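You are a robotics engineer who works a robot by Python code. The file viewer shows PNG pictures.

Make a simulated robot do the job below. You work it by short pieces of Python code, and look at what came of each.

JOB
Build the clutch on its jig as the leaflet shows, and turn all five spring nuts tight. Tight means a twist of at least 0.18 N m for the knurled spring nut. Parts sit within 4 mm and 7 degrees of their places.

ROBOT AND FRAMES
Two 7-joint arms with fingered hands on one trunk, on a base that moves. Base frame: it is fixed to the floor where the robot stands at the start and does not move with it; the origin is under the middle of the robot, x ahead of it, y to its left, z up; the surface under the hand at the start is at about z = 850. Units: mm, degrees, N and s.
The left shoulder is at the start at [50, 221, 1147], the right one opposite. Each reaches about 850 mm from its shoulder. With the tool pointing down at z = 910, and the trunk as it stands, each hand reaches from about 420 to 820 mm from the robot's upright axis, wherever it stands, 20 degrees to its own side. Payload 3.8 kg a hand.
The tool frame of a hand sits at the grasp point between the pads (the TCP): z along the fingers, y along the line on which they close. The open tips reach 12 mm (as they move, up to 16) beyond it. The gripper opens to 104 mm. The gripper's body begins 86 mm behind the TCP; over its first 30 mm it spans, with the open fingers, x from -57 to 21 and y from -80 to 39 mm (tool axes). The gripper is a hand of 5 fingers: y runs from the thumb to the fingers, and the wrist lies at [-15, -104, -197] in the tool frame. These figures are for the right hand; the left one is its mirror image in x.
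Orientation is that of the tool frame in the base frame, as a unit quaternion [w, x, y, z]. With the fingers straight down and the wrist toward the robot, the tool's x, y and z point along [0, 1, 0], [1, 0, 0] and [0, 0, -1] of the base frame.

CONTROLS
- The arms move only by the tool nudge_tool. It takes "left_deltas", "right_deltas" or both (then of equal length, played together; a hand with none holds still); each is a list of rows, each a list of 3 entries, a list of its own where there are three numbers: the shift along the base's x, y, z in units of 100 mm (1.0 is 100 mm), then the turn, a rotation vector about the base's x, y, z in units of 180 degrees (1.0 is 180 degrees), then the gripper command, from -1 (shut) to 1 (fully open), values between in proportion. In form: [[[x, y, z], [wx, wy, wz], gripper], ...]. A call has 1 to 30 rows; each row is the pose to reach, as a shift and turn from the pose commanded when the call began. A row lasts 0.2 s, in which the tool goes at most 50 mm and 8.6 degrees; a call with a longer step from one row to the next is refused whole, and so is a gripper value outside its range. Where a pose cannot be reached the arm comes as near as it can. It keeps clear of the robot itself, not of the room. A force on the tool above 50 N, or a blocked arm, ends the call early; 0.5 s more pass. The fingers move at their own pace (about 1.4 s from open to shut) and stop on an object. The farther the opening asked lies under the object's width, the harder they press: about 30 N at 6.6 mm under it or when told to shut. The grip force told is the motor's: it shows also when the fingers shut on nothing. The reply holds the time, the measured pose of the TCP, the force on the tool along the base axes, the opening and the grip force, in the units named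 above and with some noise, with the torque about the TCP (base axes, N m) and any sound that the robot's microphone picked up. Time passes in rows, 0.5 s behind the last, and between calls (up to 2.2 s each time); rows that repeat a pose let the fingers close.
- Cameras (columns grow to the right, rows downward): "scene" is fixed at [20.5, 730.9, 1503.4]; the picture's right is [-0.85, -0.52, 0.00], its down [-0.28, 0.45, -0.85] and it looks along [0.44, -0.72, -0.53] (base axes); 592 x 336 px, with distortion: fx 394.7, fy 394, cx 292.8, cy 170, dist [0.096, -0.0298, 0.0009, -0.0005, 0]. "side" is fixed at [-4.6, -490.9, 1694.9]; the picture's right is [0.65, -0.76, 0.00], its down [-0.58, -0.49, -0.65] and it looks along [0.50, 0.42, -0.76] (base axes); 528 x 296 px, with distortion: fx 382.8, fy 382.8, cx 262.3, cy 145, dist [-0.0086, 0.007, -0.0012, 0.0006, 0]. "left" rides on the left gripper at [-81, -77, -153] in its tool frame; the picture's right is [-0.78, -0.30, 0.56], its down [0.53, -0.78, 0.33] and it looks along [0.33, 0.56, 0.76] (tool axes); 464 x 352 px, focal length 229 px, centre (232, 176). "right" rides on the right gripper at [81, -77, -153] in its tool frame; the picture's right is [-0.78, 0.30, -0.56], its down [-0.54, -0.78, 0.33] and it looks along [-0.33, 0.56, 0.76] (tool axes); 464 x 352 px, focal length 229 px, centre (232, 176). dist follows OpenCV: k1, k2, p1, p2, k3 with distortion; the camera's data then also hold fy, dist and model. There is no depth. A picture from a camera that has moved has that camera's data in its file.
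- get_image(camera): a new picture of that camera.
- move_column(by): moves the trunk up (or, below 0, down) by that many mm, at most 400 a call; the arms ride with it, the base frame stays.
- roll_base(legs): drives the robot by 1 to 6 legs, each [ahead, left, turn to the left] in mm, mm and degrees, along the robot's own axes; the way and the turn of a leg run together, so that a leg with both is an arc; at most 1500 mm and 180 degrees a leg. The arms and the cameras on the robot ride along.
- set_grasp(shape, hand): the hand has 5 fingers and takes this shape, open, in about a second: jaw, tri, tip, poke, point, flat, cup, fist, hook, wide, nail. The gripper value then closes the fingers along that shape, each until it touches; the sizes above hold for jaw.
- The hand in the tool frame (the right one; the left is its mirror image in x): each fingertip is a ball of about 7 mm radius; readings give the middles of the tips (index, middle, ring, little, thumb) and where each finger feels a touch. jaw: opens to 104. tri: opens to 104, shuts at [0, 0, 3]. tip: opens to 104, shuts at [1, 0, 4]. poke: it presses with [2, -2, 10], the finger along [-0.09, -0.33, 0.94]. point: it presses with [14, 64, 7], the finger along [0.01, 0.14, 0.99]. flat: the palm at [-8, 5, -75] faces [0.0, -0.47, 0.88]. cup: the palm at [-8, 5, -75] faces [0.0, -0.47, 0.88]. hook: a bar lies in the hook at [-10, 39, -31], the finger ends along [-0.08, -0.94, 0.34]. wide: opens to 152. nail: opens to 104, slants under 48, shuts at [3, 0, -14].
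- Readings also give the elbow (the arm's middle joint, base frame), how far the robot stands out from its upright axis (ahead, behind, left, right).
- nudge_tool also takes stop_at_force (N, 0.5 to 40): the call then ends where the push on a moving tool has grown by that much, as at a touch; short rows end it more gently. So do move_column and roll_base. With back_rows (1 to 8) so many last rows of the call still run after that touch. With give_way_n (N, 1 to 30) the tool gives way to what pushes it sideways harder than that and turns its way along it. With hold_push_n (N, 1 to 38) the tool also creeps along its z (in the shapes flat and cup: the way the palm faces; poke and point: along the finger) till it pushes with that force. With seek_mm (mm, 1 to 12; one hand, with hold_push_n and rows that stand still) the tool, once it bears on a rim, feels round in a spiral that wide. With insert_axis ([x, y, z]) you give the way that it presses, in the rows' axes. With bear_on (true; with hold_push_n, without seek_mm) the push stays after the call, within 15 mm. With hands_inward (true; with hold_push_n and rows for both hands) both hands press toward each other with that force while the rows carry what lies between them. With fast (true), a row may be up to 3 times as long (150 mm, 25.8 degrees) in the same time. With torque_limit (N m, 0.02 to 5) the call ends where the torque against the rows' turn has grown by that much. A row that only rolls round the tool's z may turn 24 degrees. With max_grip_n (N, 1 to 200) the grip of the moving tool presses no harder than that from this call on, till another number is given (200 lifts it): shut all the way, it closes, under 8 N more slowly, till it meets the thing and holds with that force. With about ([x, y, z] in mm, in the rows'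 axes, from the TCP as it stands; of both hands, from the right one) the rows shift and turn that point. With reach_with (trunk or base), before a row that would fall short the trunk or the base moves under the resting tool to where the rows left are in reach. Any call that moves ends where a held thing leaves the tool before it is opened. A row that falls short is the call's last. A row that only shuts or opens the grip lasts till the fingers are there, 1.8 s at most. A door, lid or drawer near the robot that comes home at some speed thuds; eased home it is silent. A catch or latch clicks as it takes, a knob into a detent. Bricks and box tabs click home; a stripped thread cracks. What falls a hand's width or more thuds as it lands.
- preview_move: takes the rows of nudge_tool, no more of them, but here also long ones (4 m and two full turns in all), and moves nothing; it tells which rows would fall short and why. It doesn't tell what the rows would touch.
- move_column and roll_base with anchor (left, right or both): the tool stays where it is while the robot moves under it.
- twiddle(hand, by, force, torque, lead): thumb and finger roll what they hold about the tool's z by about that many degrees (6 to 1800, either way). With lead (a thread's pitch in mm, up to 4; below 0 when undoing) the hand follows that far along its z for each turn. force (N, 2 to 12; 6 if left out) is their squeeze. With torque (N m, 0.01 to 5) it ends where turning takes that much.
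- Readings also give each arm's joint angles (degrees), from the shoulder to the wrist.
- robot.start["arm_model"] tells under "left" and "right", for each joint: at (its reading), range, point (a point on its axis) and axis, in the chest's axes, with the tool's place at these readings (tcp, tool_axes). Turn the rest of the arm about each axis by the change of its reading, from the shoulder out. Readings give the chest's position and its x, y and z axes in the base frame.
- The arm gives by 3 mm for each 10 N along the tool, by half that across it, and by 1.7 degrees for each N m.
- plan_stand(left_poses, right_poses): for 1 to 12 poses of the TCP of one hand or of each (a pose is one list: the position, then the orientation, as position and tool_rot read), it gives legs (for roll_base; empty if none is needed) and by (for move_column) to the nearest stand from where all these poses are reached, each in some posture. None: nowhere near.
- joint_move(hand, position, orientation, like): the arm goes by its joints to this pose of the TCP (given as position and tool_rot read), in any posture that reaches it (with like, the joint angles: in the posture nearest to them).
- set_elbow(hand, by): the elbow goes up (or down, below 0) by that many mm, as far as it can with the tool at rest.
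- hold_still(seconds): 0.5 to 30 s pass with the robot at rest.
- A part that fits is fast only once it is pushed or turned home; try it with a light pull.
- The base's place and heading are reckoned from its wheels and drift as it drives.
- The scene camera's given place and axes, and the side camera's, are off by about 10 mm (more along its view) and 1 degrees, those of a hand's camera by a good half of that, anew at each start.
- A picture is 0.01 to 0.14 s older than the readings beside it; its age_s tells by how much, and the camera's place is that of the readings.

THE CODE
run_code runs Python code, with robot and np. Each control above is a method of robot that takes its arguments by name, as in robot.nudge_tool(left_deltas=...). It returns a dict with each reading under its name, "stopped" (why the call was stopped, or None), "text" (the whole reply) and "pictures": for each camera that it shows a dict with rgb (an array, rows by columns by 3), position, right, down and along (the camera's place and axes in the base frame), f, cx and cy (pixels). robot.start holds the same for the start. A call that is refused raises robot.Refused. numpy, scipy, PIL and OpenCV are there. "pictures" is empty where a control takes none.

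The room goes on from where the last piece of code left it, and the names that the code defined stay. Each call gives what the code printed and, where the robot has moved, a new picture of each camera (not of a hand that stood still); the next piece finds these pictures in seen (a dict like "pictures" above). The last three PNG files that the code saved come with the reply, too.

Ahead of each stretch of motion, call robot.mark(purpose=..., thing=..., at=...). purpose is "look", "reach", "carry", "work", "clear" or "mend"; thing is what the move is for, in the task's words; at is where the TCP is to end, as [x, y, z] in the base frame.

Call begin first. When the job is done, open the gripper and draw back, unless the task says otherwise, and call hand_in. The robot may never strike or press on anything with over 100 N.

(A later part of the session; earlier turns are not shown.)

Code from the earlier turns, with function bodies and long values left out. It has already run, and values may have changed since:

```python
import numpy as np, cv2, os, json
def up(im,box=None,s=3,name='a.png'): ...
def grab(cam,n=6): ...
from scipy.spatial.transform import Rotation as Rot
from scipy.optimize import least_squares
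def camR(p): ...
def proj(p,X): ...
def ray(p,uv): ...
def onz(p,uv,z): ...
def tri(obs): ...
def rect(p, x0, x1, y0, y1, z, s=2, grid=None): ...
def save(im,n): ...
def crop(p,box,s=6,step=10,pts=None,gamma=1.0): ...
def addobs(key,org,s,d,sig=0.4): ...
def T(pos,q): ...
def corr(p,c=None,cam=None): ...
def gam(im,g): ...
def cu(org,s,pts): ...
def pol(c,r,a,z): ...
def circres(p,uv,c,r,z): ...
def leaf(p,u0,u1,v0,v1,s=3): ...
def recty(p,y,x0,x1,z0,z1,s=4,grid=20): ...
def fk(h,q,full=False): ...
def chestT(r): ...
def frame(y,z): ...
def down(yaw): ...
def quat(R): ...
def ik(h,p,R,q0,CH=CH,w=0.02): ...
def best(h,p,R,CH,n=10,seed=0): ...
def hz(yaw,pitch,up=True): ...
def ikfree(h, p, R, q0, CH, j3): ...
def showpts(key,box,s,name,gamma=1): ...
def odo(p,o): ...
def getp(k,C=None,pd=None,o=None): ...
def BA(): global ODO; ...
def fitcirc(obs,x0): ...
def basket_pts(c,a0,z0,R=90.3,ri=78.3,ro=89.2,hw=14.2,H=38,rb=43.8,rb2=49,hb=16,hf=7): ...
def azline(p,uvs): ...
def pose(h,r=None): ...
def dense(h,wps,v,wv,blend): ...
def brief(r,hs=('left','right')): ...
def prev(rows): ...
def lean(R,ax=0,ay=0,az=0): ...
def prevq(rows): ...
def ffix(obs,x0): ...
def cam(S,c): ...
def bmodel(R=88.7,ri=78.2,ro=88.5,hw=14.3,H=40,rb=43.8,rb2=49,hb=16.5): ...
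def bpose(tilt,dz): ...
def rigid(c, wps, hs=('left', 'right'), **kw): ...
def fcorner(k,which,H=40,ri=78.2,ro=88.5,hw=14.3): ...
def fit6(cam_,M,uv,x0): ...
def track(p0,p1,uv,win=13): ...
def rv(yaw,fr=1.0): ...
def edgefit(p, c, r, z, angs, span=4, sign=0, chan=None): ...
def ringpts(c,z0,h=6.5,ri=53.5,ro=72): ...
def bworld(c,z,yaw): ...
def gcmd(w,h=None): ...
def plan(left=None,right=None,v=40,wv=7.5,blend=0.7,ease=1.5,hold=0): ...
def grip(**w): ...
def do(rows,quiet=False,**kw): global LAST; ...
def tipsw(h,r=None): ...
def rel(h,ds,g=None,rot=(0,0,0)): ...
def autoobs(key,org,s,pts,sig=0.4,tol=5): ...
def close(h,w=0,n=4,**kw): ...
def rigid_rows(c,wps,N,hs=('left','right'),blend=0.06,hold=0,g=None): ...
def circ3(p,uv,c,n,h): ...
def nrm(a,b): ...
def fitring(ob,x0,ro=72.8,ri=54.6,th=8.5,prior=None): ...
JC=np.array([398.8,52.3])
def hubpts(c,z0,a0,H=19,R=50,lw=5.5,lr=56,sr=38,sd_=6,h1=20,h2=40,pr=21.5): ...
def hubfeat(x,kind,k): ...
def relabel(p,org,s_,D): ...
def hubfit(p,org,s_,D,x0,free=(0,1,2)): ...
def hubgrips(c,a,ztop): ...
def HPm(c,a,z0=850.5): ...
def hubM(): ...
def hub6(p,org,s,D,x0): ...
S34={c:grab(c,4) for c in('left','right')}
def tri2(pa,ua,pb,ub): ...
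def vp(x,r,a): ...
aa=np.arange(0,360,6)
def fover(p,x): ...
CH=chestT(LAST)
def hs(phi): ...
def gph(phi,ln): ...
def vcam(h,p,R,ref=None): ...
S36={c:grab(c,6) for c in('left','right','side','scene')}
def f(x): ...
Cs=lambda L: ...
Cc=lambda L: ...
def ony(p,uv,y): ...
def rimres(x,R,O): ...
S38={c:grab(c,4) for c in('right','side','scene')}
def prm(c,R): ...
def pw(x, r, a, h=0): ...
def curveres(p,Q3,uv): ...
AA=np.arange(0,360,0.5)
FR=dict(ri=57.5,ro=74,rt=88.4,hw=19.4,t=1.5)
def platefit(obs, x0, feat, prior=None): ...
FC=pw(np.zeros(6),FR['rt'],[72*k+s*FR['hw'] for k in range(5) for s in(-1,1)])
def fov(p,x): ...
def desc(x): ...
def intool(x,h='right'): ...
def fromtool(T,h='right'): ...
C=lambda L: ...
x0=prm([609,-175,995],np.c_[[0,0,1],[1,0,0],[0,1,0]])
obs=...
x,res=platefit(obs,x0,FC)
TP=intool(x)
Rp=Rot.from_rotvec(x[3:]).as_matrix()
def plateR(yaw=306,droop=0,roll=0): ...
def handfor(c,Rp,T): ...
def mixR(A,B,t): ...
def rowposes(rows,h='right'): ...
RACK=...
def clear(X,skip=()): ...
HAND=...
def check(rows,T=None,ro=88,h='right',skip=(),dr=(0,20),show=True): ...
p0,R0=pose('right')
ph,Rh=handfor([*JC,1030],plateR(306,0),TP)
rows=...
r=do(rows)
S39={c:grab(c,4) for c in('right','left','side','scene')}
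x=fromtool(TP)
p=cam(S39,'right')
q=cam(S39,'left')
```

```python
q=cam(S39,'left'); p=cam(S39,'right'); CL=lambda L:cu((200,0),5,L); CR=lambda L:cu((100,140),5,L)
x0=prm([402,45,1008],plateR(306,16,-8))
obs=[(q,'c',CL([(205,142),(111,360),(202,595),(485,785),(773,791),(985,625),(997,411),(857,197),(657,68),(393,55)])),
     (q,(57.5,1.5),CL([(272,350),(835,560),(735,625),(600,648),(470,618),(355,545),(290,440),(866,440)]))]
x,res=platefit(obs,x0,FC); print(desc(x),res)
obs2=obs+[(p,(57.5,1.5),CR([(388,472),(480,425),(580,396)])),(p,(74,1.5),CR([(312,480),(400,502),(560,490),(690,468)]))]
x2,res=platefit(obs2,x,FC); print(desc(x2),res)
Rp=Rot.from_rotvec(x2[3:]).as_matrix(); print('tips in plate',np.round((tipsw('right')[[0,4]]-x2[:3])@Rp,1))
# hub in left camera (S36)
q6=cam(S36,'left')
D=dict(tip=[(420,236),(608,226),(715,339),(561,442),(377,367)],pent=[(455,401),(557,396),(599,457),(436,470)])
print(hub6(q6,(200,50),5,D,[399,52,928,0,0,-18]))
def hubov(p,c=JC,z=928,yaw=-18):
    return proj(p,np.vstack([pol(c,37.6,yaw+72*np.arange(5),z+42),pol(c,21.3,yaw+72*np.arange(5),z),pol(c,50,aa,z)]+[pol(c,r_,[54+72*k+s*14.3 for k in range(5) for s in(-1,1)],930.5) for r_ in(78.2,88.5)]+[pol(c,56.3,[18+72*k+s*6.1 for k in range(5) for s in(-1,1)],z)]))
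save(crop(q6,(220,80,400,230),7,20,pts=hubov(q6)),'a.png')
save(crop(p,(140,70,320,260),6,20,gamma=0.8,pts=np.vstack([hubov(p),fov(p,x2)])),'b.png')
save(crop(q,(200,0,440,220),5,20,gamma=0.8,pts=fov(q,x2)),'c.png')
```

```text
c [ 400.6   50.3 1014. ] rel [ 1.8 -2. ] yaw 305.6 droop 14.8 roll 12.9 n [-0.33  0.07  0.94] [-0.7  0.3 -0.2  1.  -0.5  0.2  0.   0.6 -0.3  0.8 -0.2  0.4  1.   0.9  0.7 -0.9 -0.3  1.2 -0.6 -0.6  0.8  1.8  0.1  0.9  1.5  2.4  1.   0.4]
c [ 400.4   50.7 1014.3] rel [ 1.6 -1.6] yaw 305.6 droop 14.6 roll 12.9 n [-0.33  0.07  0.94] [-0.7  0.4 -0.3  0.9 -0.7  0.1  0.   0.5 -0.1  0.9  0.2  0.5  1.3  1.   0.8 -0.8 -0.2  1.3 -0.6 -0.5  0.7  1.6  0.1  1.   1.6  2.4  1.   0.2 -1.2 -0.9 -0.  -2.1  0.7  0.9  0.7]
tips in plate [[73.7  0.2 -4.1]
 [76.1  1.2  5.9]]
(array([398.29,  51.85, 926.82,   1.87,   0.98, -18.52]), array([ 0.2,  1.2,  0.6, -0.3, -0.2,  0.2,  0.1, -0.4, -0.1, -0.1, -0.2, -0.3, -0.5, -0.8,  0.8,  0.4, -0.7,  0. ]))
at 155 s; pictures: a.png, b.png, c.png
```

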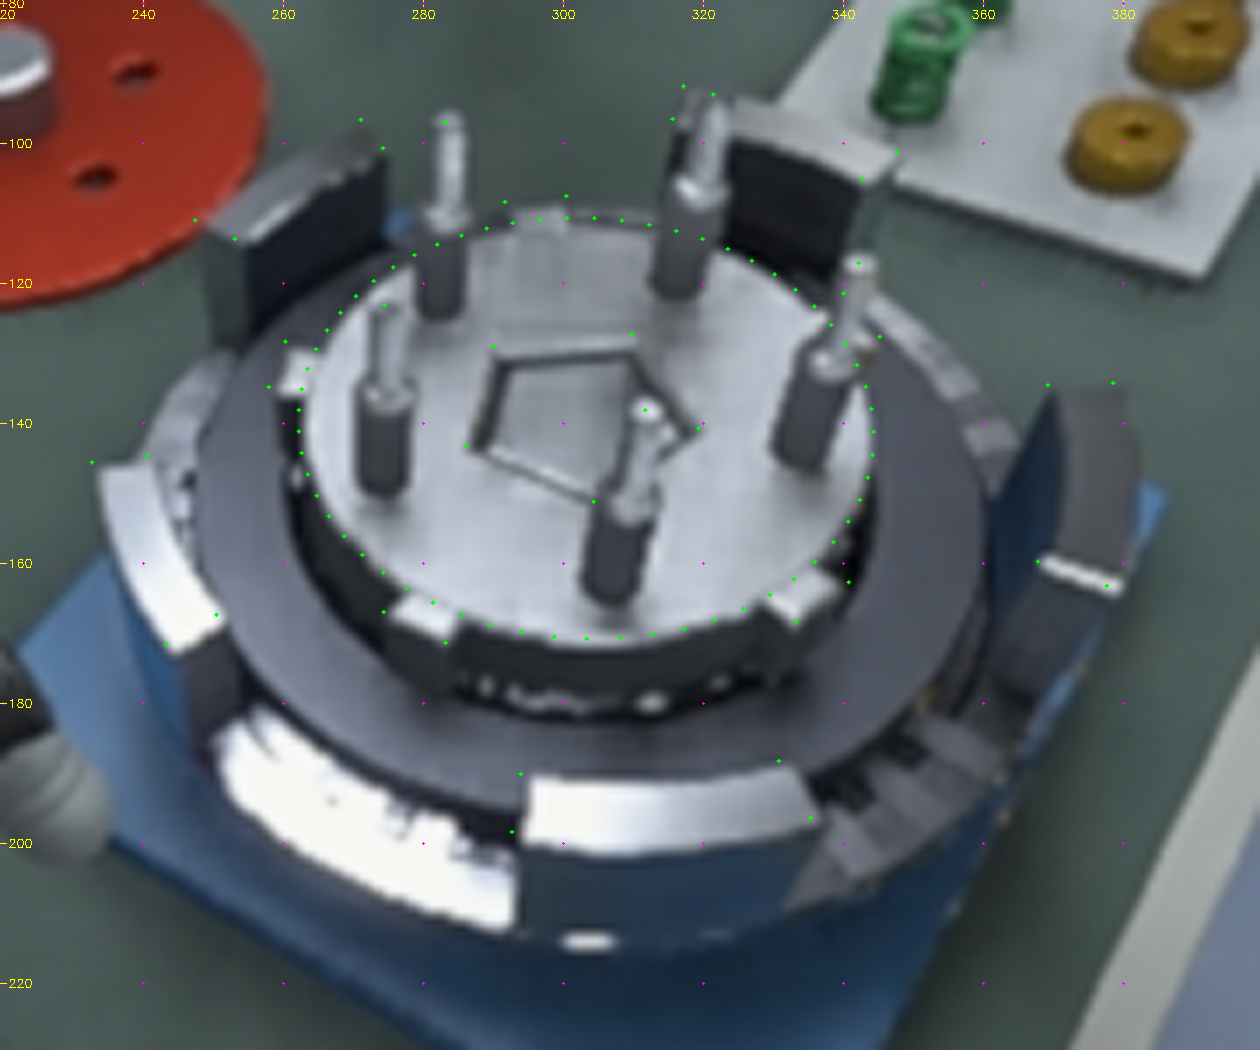

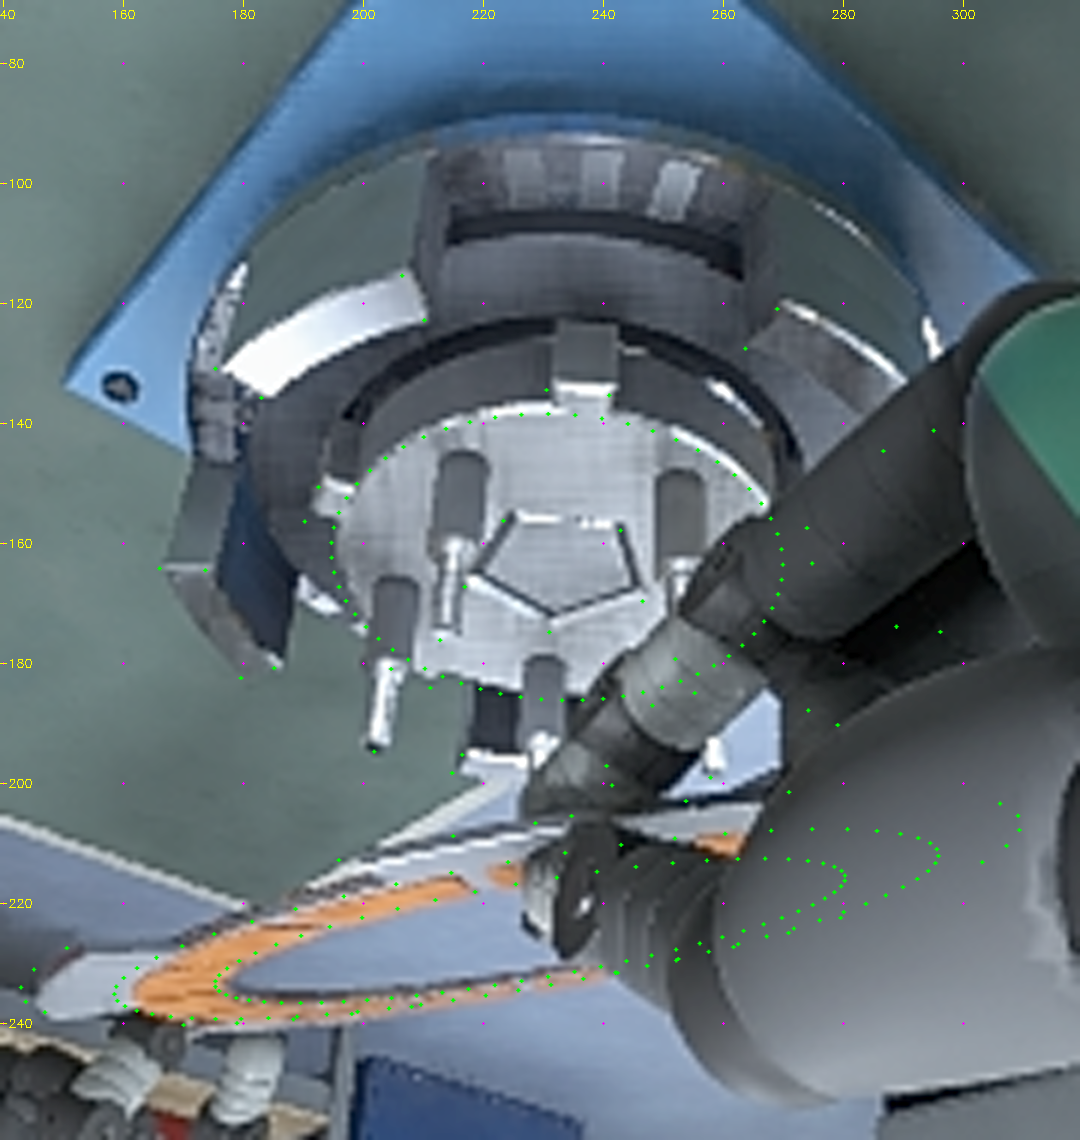

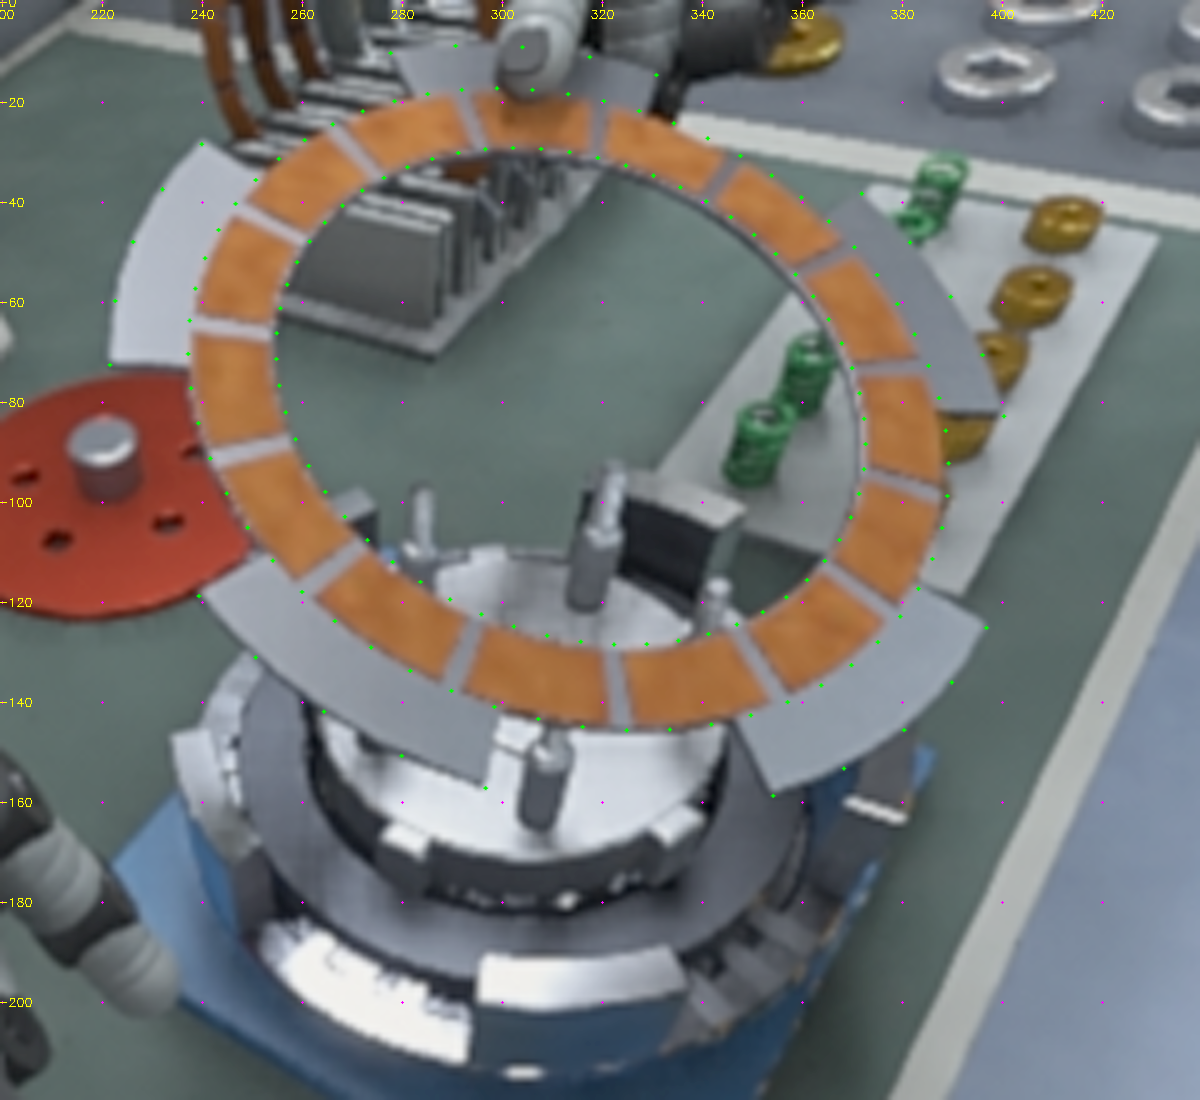

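```python
FR['ri']=56.6
TP=intool(x2); print(np.round(TP[0],1),np.round(TP[1],2))
p0,R0=pose('right'); JL=np.array([398.3,51.9])
p1,R1=handfor([*JL,990],plateR(306,6),TP); p2,R2=handfor([*JL,947],plateR(306,6),TP); print(np.round(p2),np.round(R2,2))
rows=plan(right=[(p1,R1,None,20),(p2,R2,None,14)],wv=5,blend=0.8,ease=2)
check(rows); prevq(rows)
robot.mark(purpose='carry',thing='first friction plate',at=p2.tolist())
r=do(rows); print(r['right_fingertips'])
S40={c:grab(c,4) for c in('right','left','side')}
x=fromtool(TP); print(desc(x))
p=cam(S40,'right'); save(crop(p,(120,140,320,300),6,20,gamma=0.8,pts=fov(p,x)),'a.png')
q=cam(S40,'left'); save(crop(q,(220,65,400,225),7,20,gamma=0.9),'b.png')
```

```text
[-34.1  16.3  67.9] [[ 0.45  0.73 -0.51]
 [-0.2  -0.47 -0.86]
 [-0.87  0.49 -0.07]]
[443. -11. 956.] [[ 0.89 -0.45 -0.11]
 [ 0.02 -0.19  0.98]
 [-0.46 -0.87 -0.16]]
{('hand', 'basket'): (3, 8, 6), ('hand', 'F2'): (29, 6, 0)}
[9] ['every row is in reach']
t 156.7 stopped: None
  right [442.5 -11.8 955.7] z [-0.11  0.98 -0.16] y [-0.44 -0.19 -0.88] F [0.1, 0.3, -1.2] M [-0.06, -0.06, -0.02] w 0.4 gf 30.4 q [ 69  24 -49  67 104 -97 138]
  > right_touch: [[0.2, 2.6, 2.8], -, -, -, [-0.5, -1.0, 2.1]]
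  > right joints allow a turn about the tool's z of: [40.0, -230.0]
[[1.5, 4.9, 4.2], [-8.8, -1.6, -59.3], [-25.1, -4.2, -66.3], [-36.9, -5.7, -71.0], [-1.8, -4.6, 2.0]]
c [397.6  50.9 946.3] rel [-1.2 -1.4] yaw 306.1 droop 6.1 roll 0.2 n [-0.07  0.08  0.99]
at 157 s; pictures: scene, right, side, a.png, b.png
```

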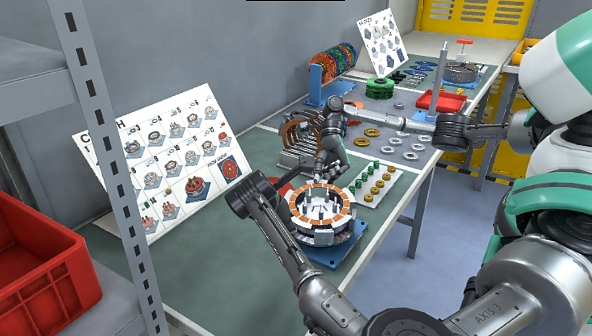

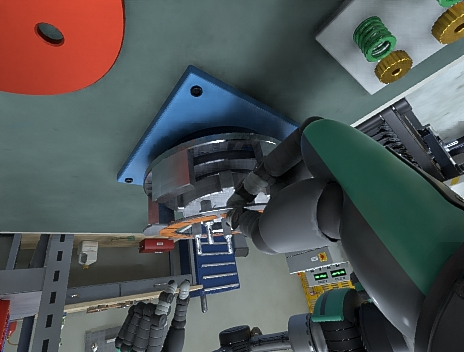

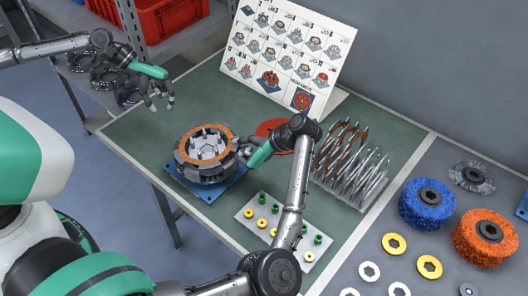

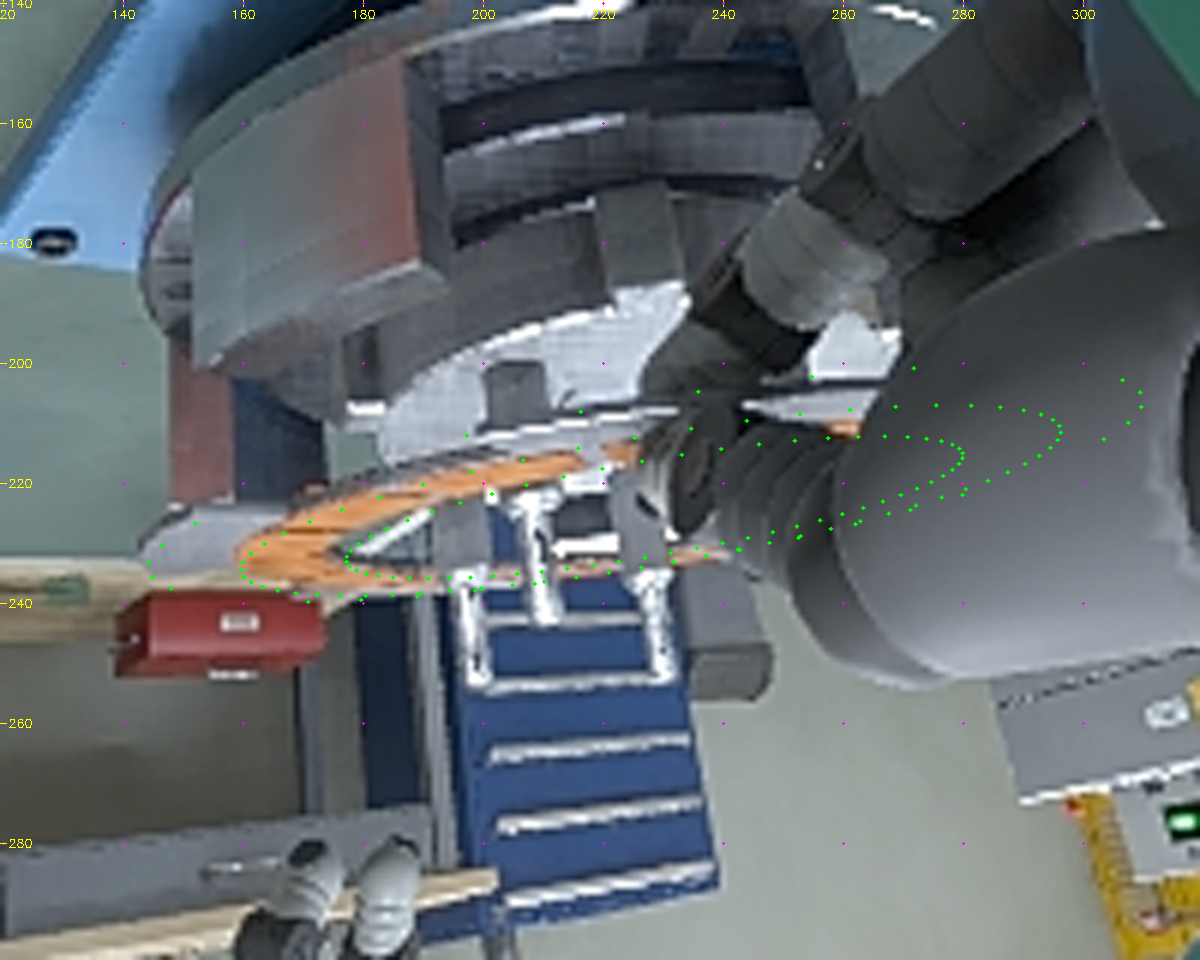

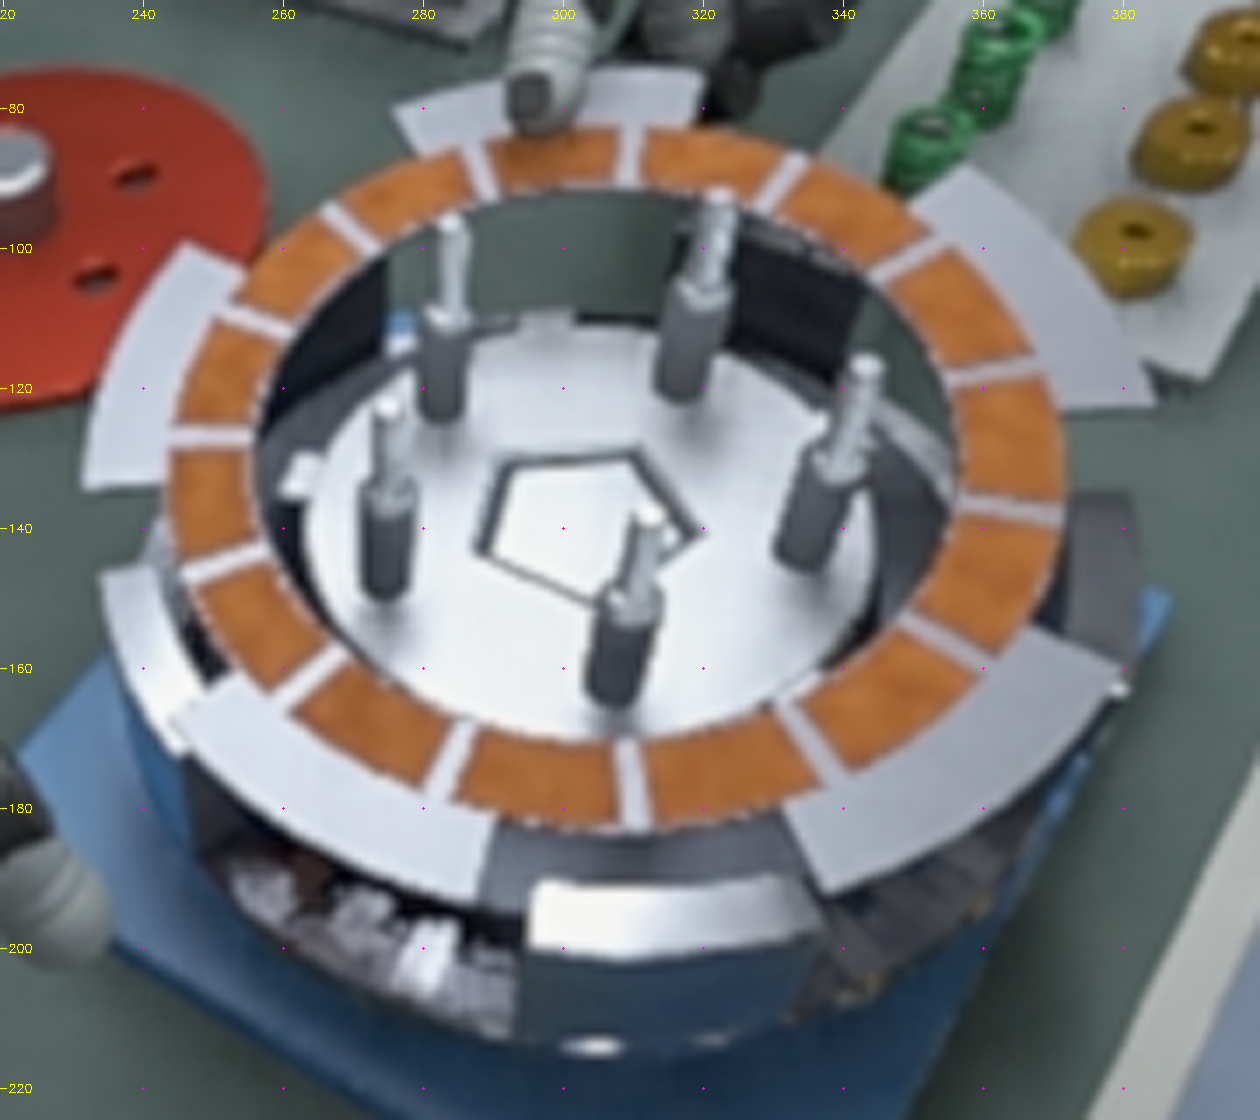

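```python
q=cam(S40,'left'); p=cam(S40,'right'); CL=lambda L:cu((220,65),7,L)
obs=[(q,'c',CL([(392,109),(702,71),(968,164),(1157,405),(1124,671),(828,893),(474,900),(168,718),(84,488),(185,241)]))]
x,res=platefit(obs,fromtool(TP),FC); print(desc(x),res)
D=dict(tip=[(452,222),(720,197),(867,365),(649,516),(389,406)],pent=[(503,461),(641,449),(704,533),(474,553)])
print(hub6(q,(220,65),7,D,[399,52,928,0,0,-18]))
BF=np.vstack([pol((0,0),r_,[72*k+s*14.3 for k in range(5) for s in(-1,1)],0) for r_ in(78.2,88.5)])
xb,res=platefit([(q,'c',CL([(533,882),(528,944),(790,878),(822,928),(100,576),(180,752),(1130,494),(1070,494),(1127,690)]))],prm([398.5,52,930],plateR(54)),BF,prior=lambda x:50*Rot.from_rotvec(x[3:]).as_matrix()[:2,2]*10); print(desc(xb),res)
Rp=Rot.from_rotvec(x[3:]).as_matrix(); print('tips in plate',np.round((tipsw('right')[[0,4]]-x[:3])@Rp,1))
# inner radius
def onplane(p,uv,x,h=0):
    R=Rot.from_rotvec(x[3:6]).as_matrix(); d=ray(p,uv); t=((x[:3]+h*R[:,2]-p['position'])@R[:,2])/(d@R[:,2]); return (p['position']+d*t[:,None]-x[:3])@R
Y=onplane(q,CL([(252,470),(300,610),(420,705),(620,740),(790,700),(910,612),(960,470),(925,330),(780,212),(600,185),(420,218),(295,320)]),x,1.5); print(np.round(np.hypot(Y[:,0],Y[:,1]),1))
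Y=onplane(q,CL([(170,470),(240,650),(420,786),(620,828),(850,778),(1000,650),(1064,470),(1010,320),(760,142),(560,130),(380,175),(240,280)]),x,1.5); print(np.round(np.hypot(Y[:,0],Y[:,1]),1))
q4=cam(S34,'right'); Y=onz(q4,cu((84,120),6,[(402,988),(498,1020),(190,608),(205,535),(575,255),(510,262),(940,845),(985,785)]),928.1)[:,:2]-[399.4,52.2]; print(np.round(np.hypot(*Y.T),1),np.round(np.degrees(np.arctan2(Y[:,1],Y[:,0])),1))
```

```text
c [401.1  52.2 946.3] rel [ 2.3 -0.1] yaw 304.3 droop 6.9 roll -1.3 n [-0.05  0.11  0.99] [ 0.1 -0.2  0.4  0.2 -0.3 -0.1 -0.1  0.   0.  -0.3 -0.  -0.1  0.1  0.5 -0.2 -0.  -0.  -0.2  0.1  0.2]
(array([398.86,  54.74, 929.79,   1.54,   1.29, -18.6 ]), array([-0.2,  1. ,  0.2,  0.8,  0.2,  0.3,  0.2, -0.7, -0.3,  0.1, -0.6, -1.2,  0.1, -1.1,  1. ,  0.5, -0.8,  0.1]))
c [398.5  52.9 930.5] rel [-0.3  0.6] yaw 53.9 droop -0.0 roll 0.0 n [0. 0. 1.] [ 0.1  0.4 -0.4 -0.1  0.6 -0.8  0.6  0.3  0.3 -0.9 -0.4  0.2  0.1 -0.3 -0.7  0.  -0.3  0.9  0.1  0.1]
tips in plate [[72.7 -0.9 -5. ]
 [75.2 -0.2  5. ]]
[58.  59.5 60.  59.  58.7 58.9 57.8 58.4 58.5 56.5 58.4 58.3]
[72.5 71.8 72.9 73.9 73.8 72.6 72.9 71.6 72.2 70.9 72.1 72.7]
[54.6 54.7 54.5 54.9 54.1 55.  54.2 55.2] [ 156.5  168.7   95.5   84.9   11.7   21.9 -130.  -119.8]
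at 157 s; pictures: none, as the robot has not moved
```

```python
TP=intool(x); JL=np.array([398.6,52.8])
p1,R1=handfor([*JL,941],plateR(306,6.5),TP); p2,R2=handfor([*JL,917],plateR(306,6.5),TP); print(np.round(p1,1),np.round(p2,1))
rows=plan(right=[(p1,R1,None,4),(p2,R2,None,7)],wv=1.5,blend=0.3,ease=1)
robot.mark(purpose='carry',thing='first friction plate',at=p2.tolist())
r=do(rows,stop_at_force=4); print(r['right_fingertips'])
S41={c:grab(c,4) for c in('right','left','side')}
x=fromtool(TP); print(desc(x))
p=cam(S41,'right'); save(crop(p,(120,140,320,300),6,20,gamma=0.7),'a.png')
q=cam(S41,'left'); save(crop(q,(220,65,400,225),7,20,gamma=0.9),'b.png')
```

```text
[442.  -10.  949.9] [442.  -10.  925.9]
t 158.9 stopped: stopped in row 6 (right hand): the force on the tool changed by as much as was asked; the commanded pose now lies on the row's line, as far along as the tool got
  right [443.4  -9.5 927.8] z [-0.13  0.98 -0.14] y [-0.43 -0.19 -0.89] F [0.0, 0.7, -0.9] M [-0.05, 0.0, -0.01] w 0.4 gf 29.8 q [ 68  24 -51  64 104 -96 132]
  > right_touch: [[1.4, 1.8, 2.4], -, -, -, [-0.3, -2.4, 2.3]]
  > right joints allow a turn about the tool's z of: [40.0, -210.0]
  > stopped in row 6 (right hand): the force on the tool changed by as much as was asked; the commanded pose now lies on the row's line, as far along as the tool got
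[[2.0, 5.5, 2.5], [-8.8, -1.6, -59.3], [-25.1, -4.2, -66.3], [-36.9, -5.7, -71.0], [-1.2, -6.4, 2.1]]
c [400.4  53.5 918.9] rel [1.6 1.2] yaw 305.7 droop 6.5 roll -0.1 n [-0.06  0.09  0.99]
at 159 s; pictures: scene, right, side, a.png, b.png
```

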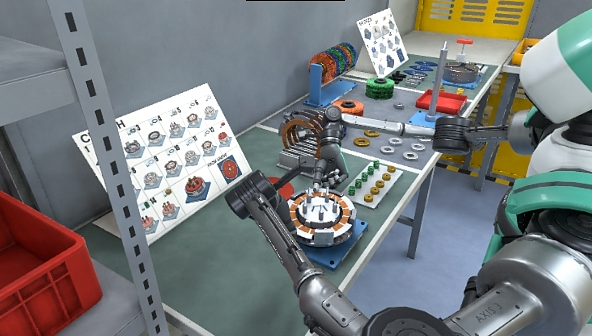

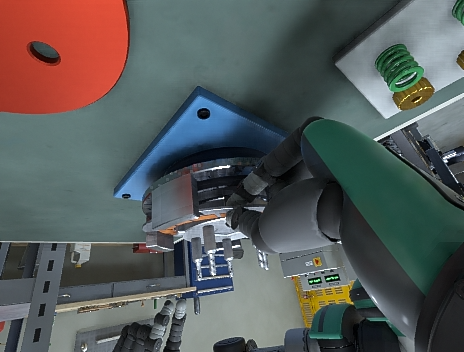

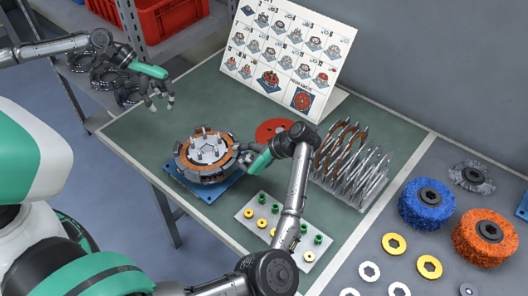

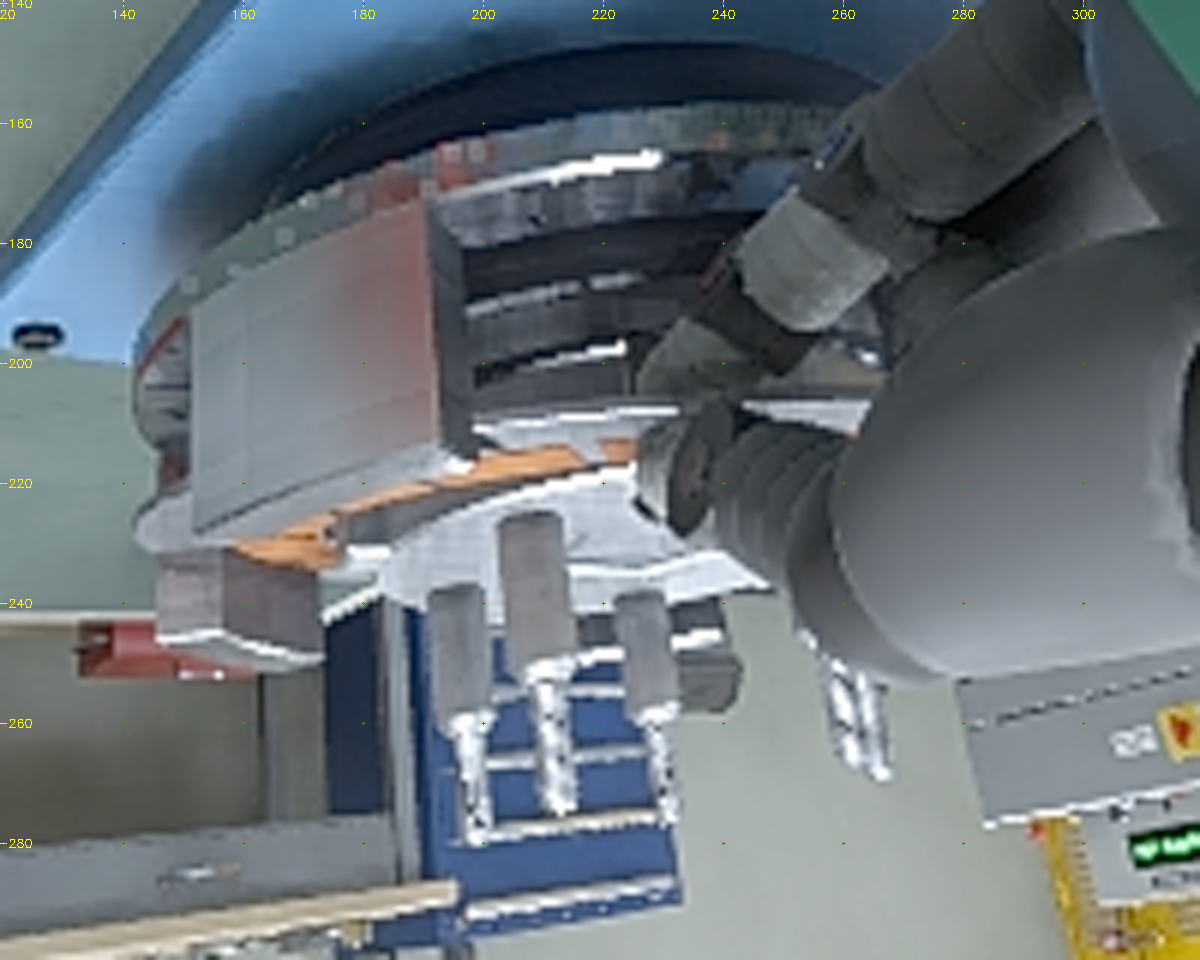

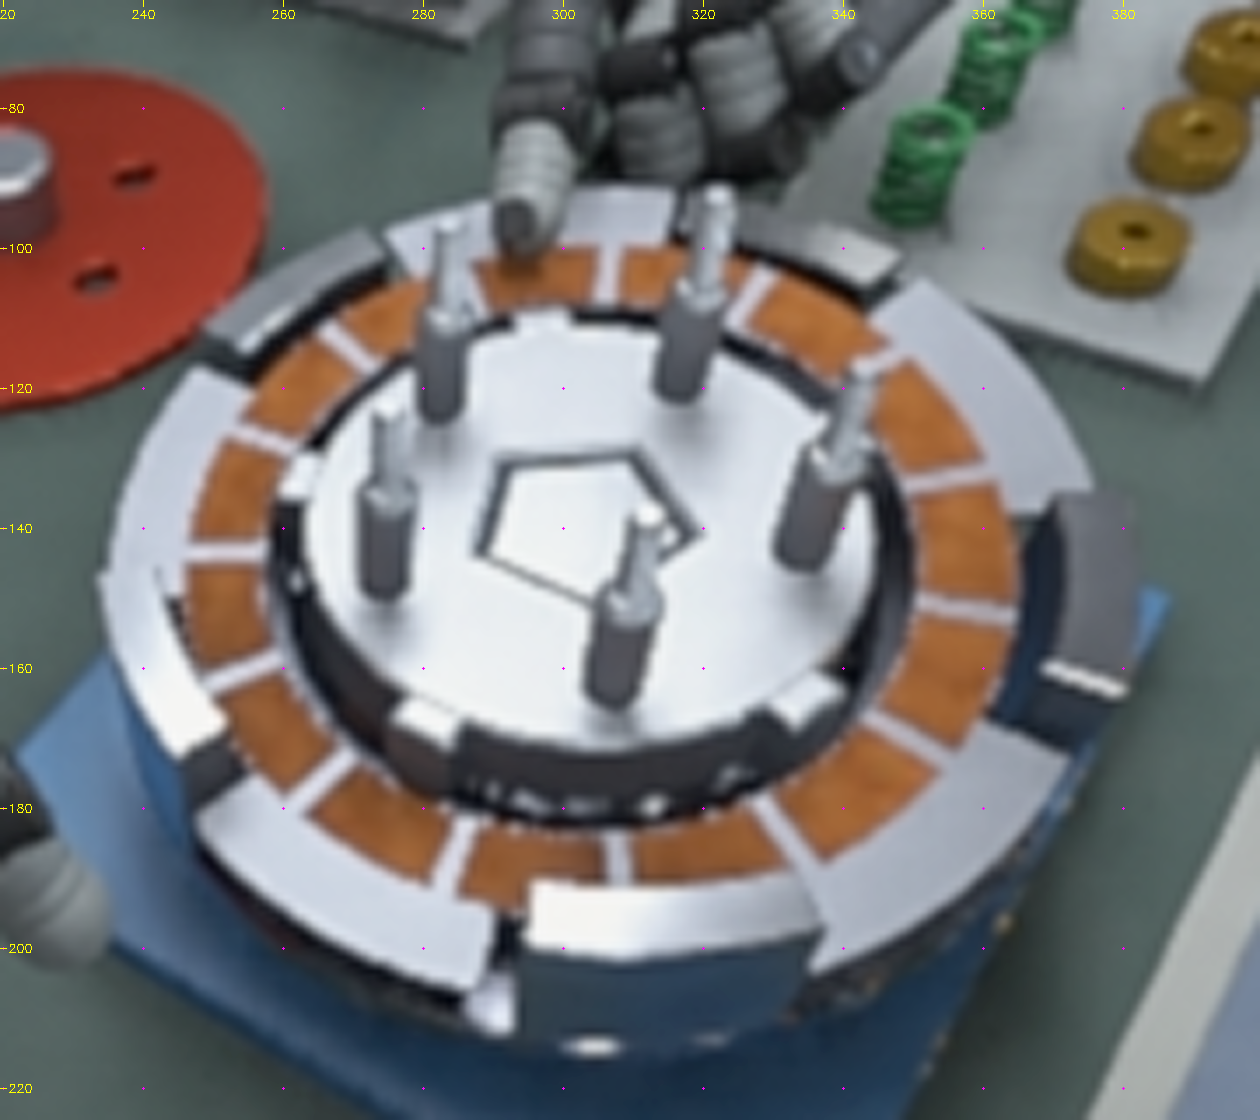

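```python
q=cam(S41,'left')
x,res=platefit([(q,'c',CL([(383,232),(675,190),(922,279),(1067,760),(478,990),(197,825),(197,368)]))],fromtool(TP),FC); print(desc(x),res)
print(np.round(pw(x,74,[0,90,144,180,216,270])[:,2],1)); Rp=Rot.from_rotvec(x[3:]).as_matrix(); print('tips in plate',np.round((tipsw('right')[[0,4]]-x[:3])@Rp,1))
p=cam(S41,'right'); L=np.vstack([pol(JC,88.5,np.arange(280,335,3),z) for z in(890,900)]+[pol(JC,72.8,np.arange(280,335,3),z) for z in(907,)])
save(crop(p,(170,150,290,240),10,20,gamma=0.6,pts=proj(p,L)),'a.png')
p=cam(S40,'right'); save(crop(p,(170,120,290,210),10,20,gamma=0.6,pts=proj(p,L)),'b.png')
```

```text
c [400.3  51.7 917. ] rel [ 1.5 -0.6] yaw 305.5 droop 7.6 roll -3.4 n [-0.03  0.14  0.99] [ 0.4  0.   0.   0.2 -0.4 -0.4 -0.   0.   0.2  0.3 -0.3 -0.2  0.1 -0. ]
[926.8 912.5 906.4 907.2 911.7 921.4]
tips in plate [[73.1  0.1 -5. ]
 [74.7  2.1  7. ]]
at 159 s; pictures: a.png, b.png
```

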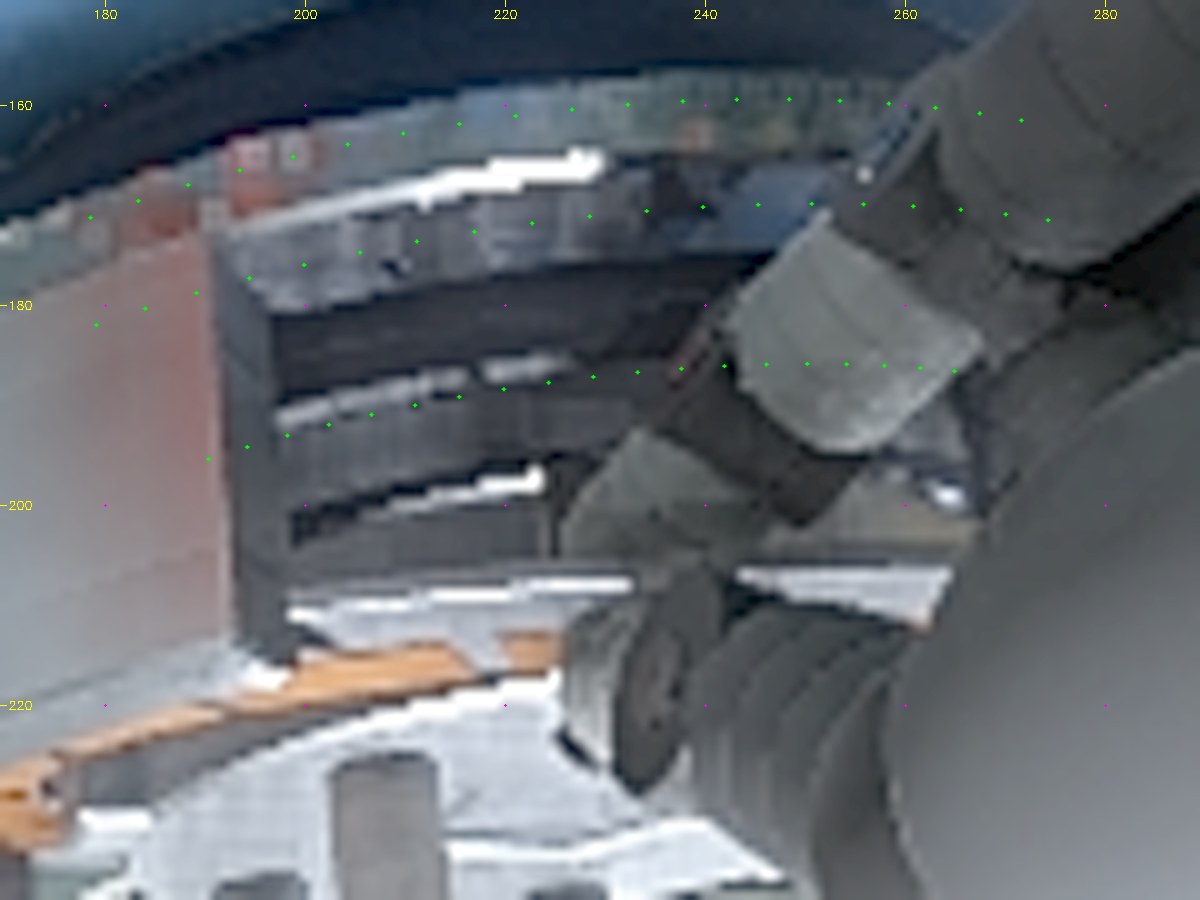

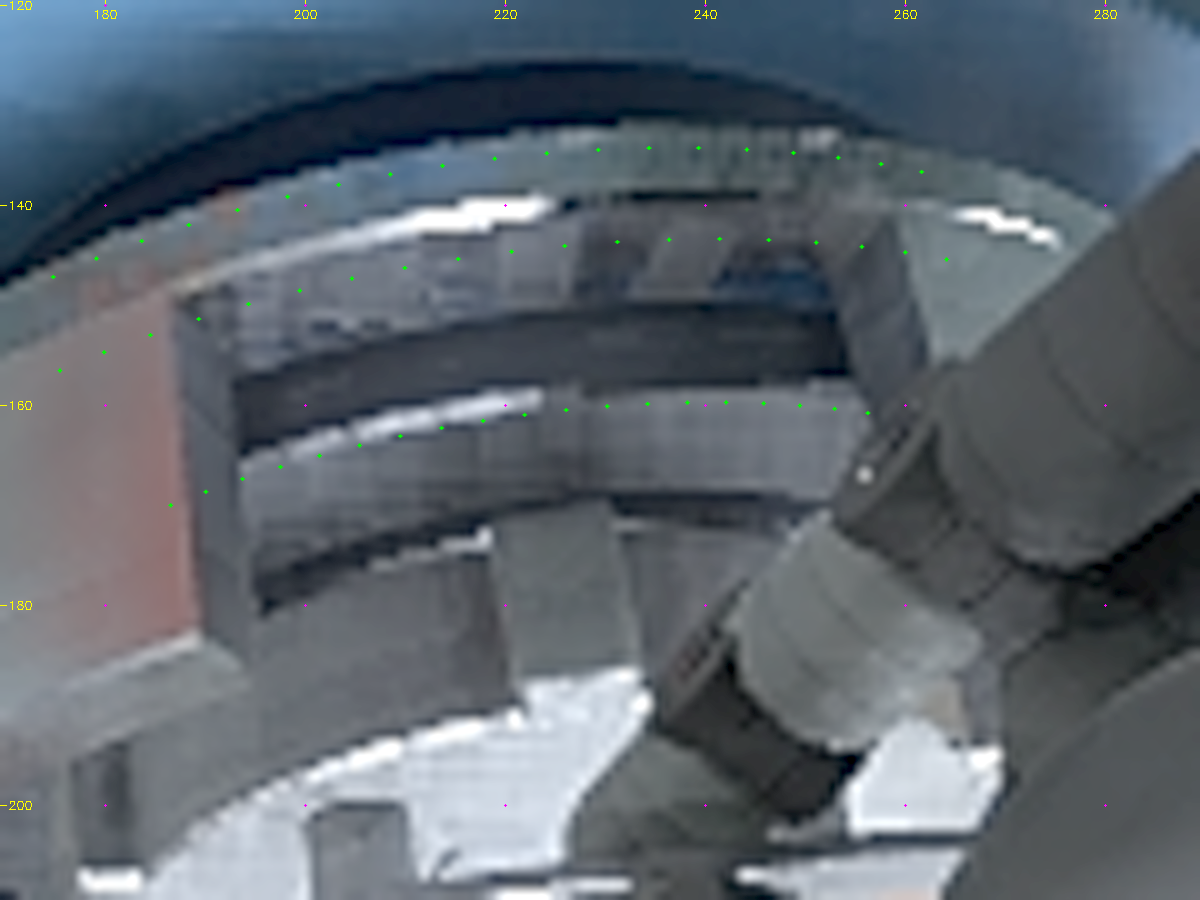

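```python
o=np.array([np.cos(np.radians(310)),np.sin(np.radians(310)),0]); dn=np.array([0,0,-1.])
ds=[1*o,2*o+0.5*dn,7*o+3*dn,12*o+4.5*dn,17*o+5*dn,22*o+5*dn,28*o+4*dn,34*o]
robot.mark(purpose='clear',thing='first friction plate',at=(pose('right')[0]+34*o).tolist())
r=do(rel('right',ds,g=10)); print(r['right_fingertips'])
S42={c:grab(c,4) for c in('right','left','side')}
p=cam(S42,'right'); save(crop(p,(120,140,320,300),6,20,gamma=0.7),'a.png')
q=cam(S42,'left'); save(crop(q,(220,65,400,225),7,20,gamma=0.9),'b.png')
```

```text
t 161.0 stopped: None
  right [463.7 -34.6 929.1] z [-0.13  0.98 -0.14] y [-0.43 -0.19 -0.89] F [-0.8, -0.2, -0.4] M [-0.02, -0.02, 0.0] w 8.4 gf 0.1 q [ 71  22 -50  56 104 -99 126]
  > right joints allow a turn about the tool's z of: [20.0, -200.0]
[[0.6, 12.4, 3.8], [-8.3, -3.4, -52.6], [-25.5, -6.9, -60.7], [-36.2, -8.5, -67.1], [-0.9, -12.0, 3.0]]
at 161 s; pictures: scene, right, side, a.png, b.png
```

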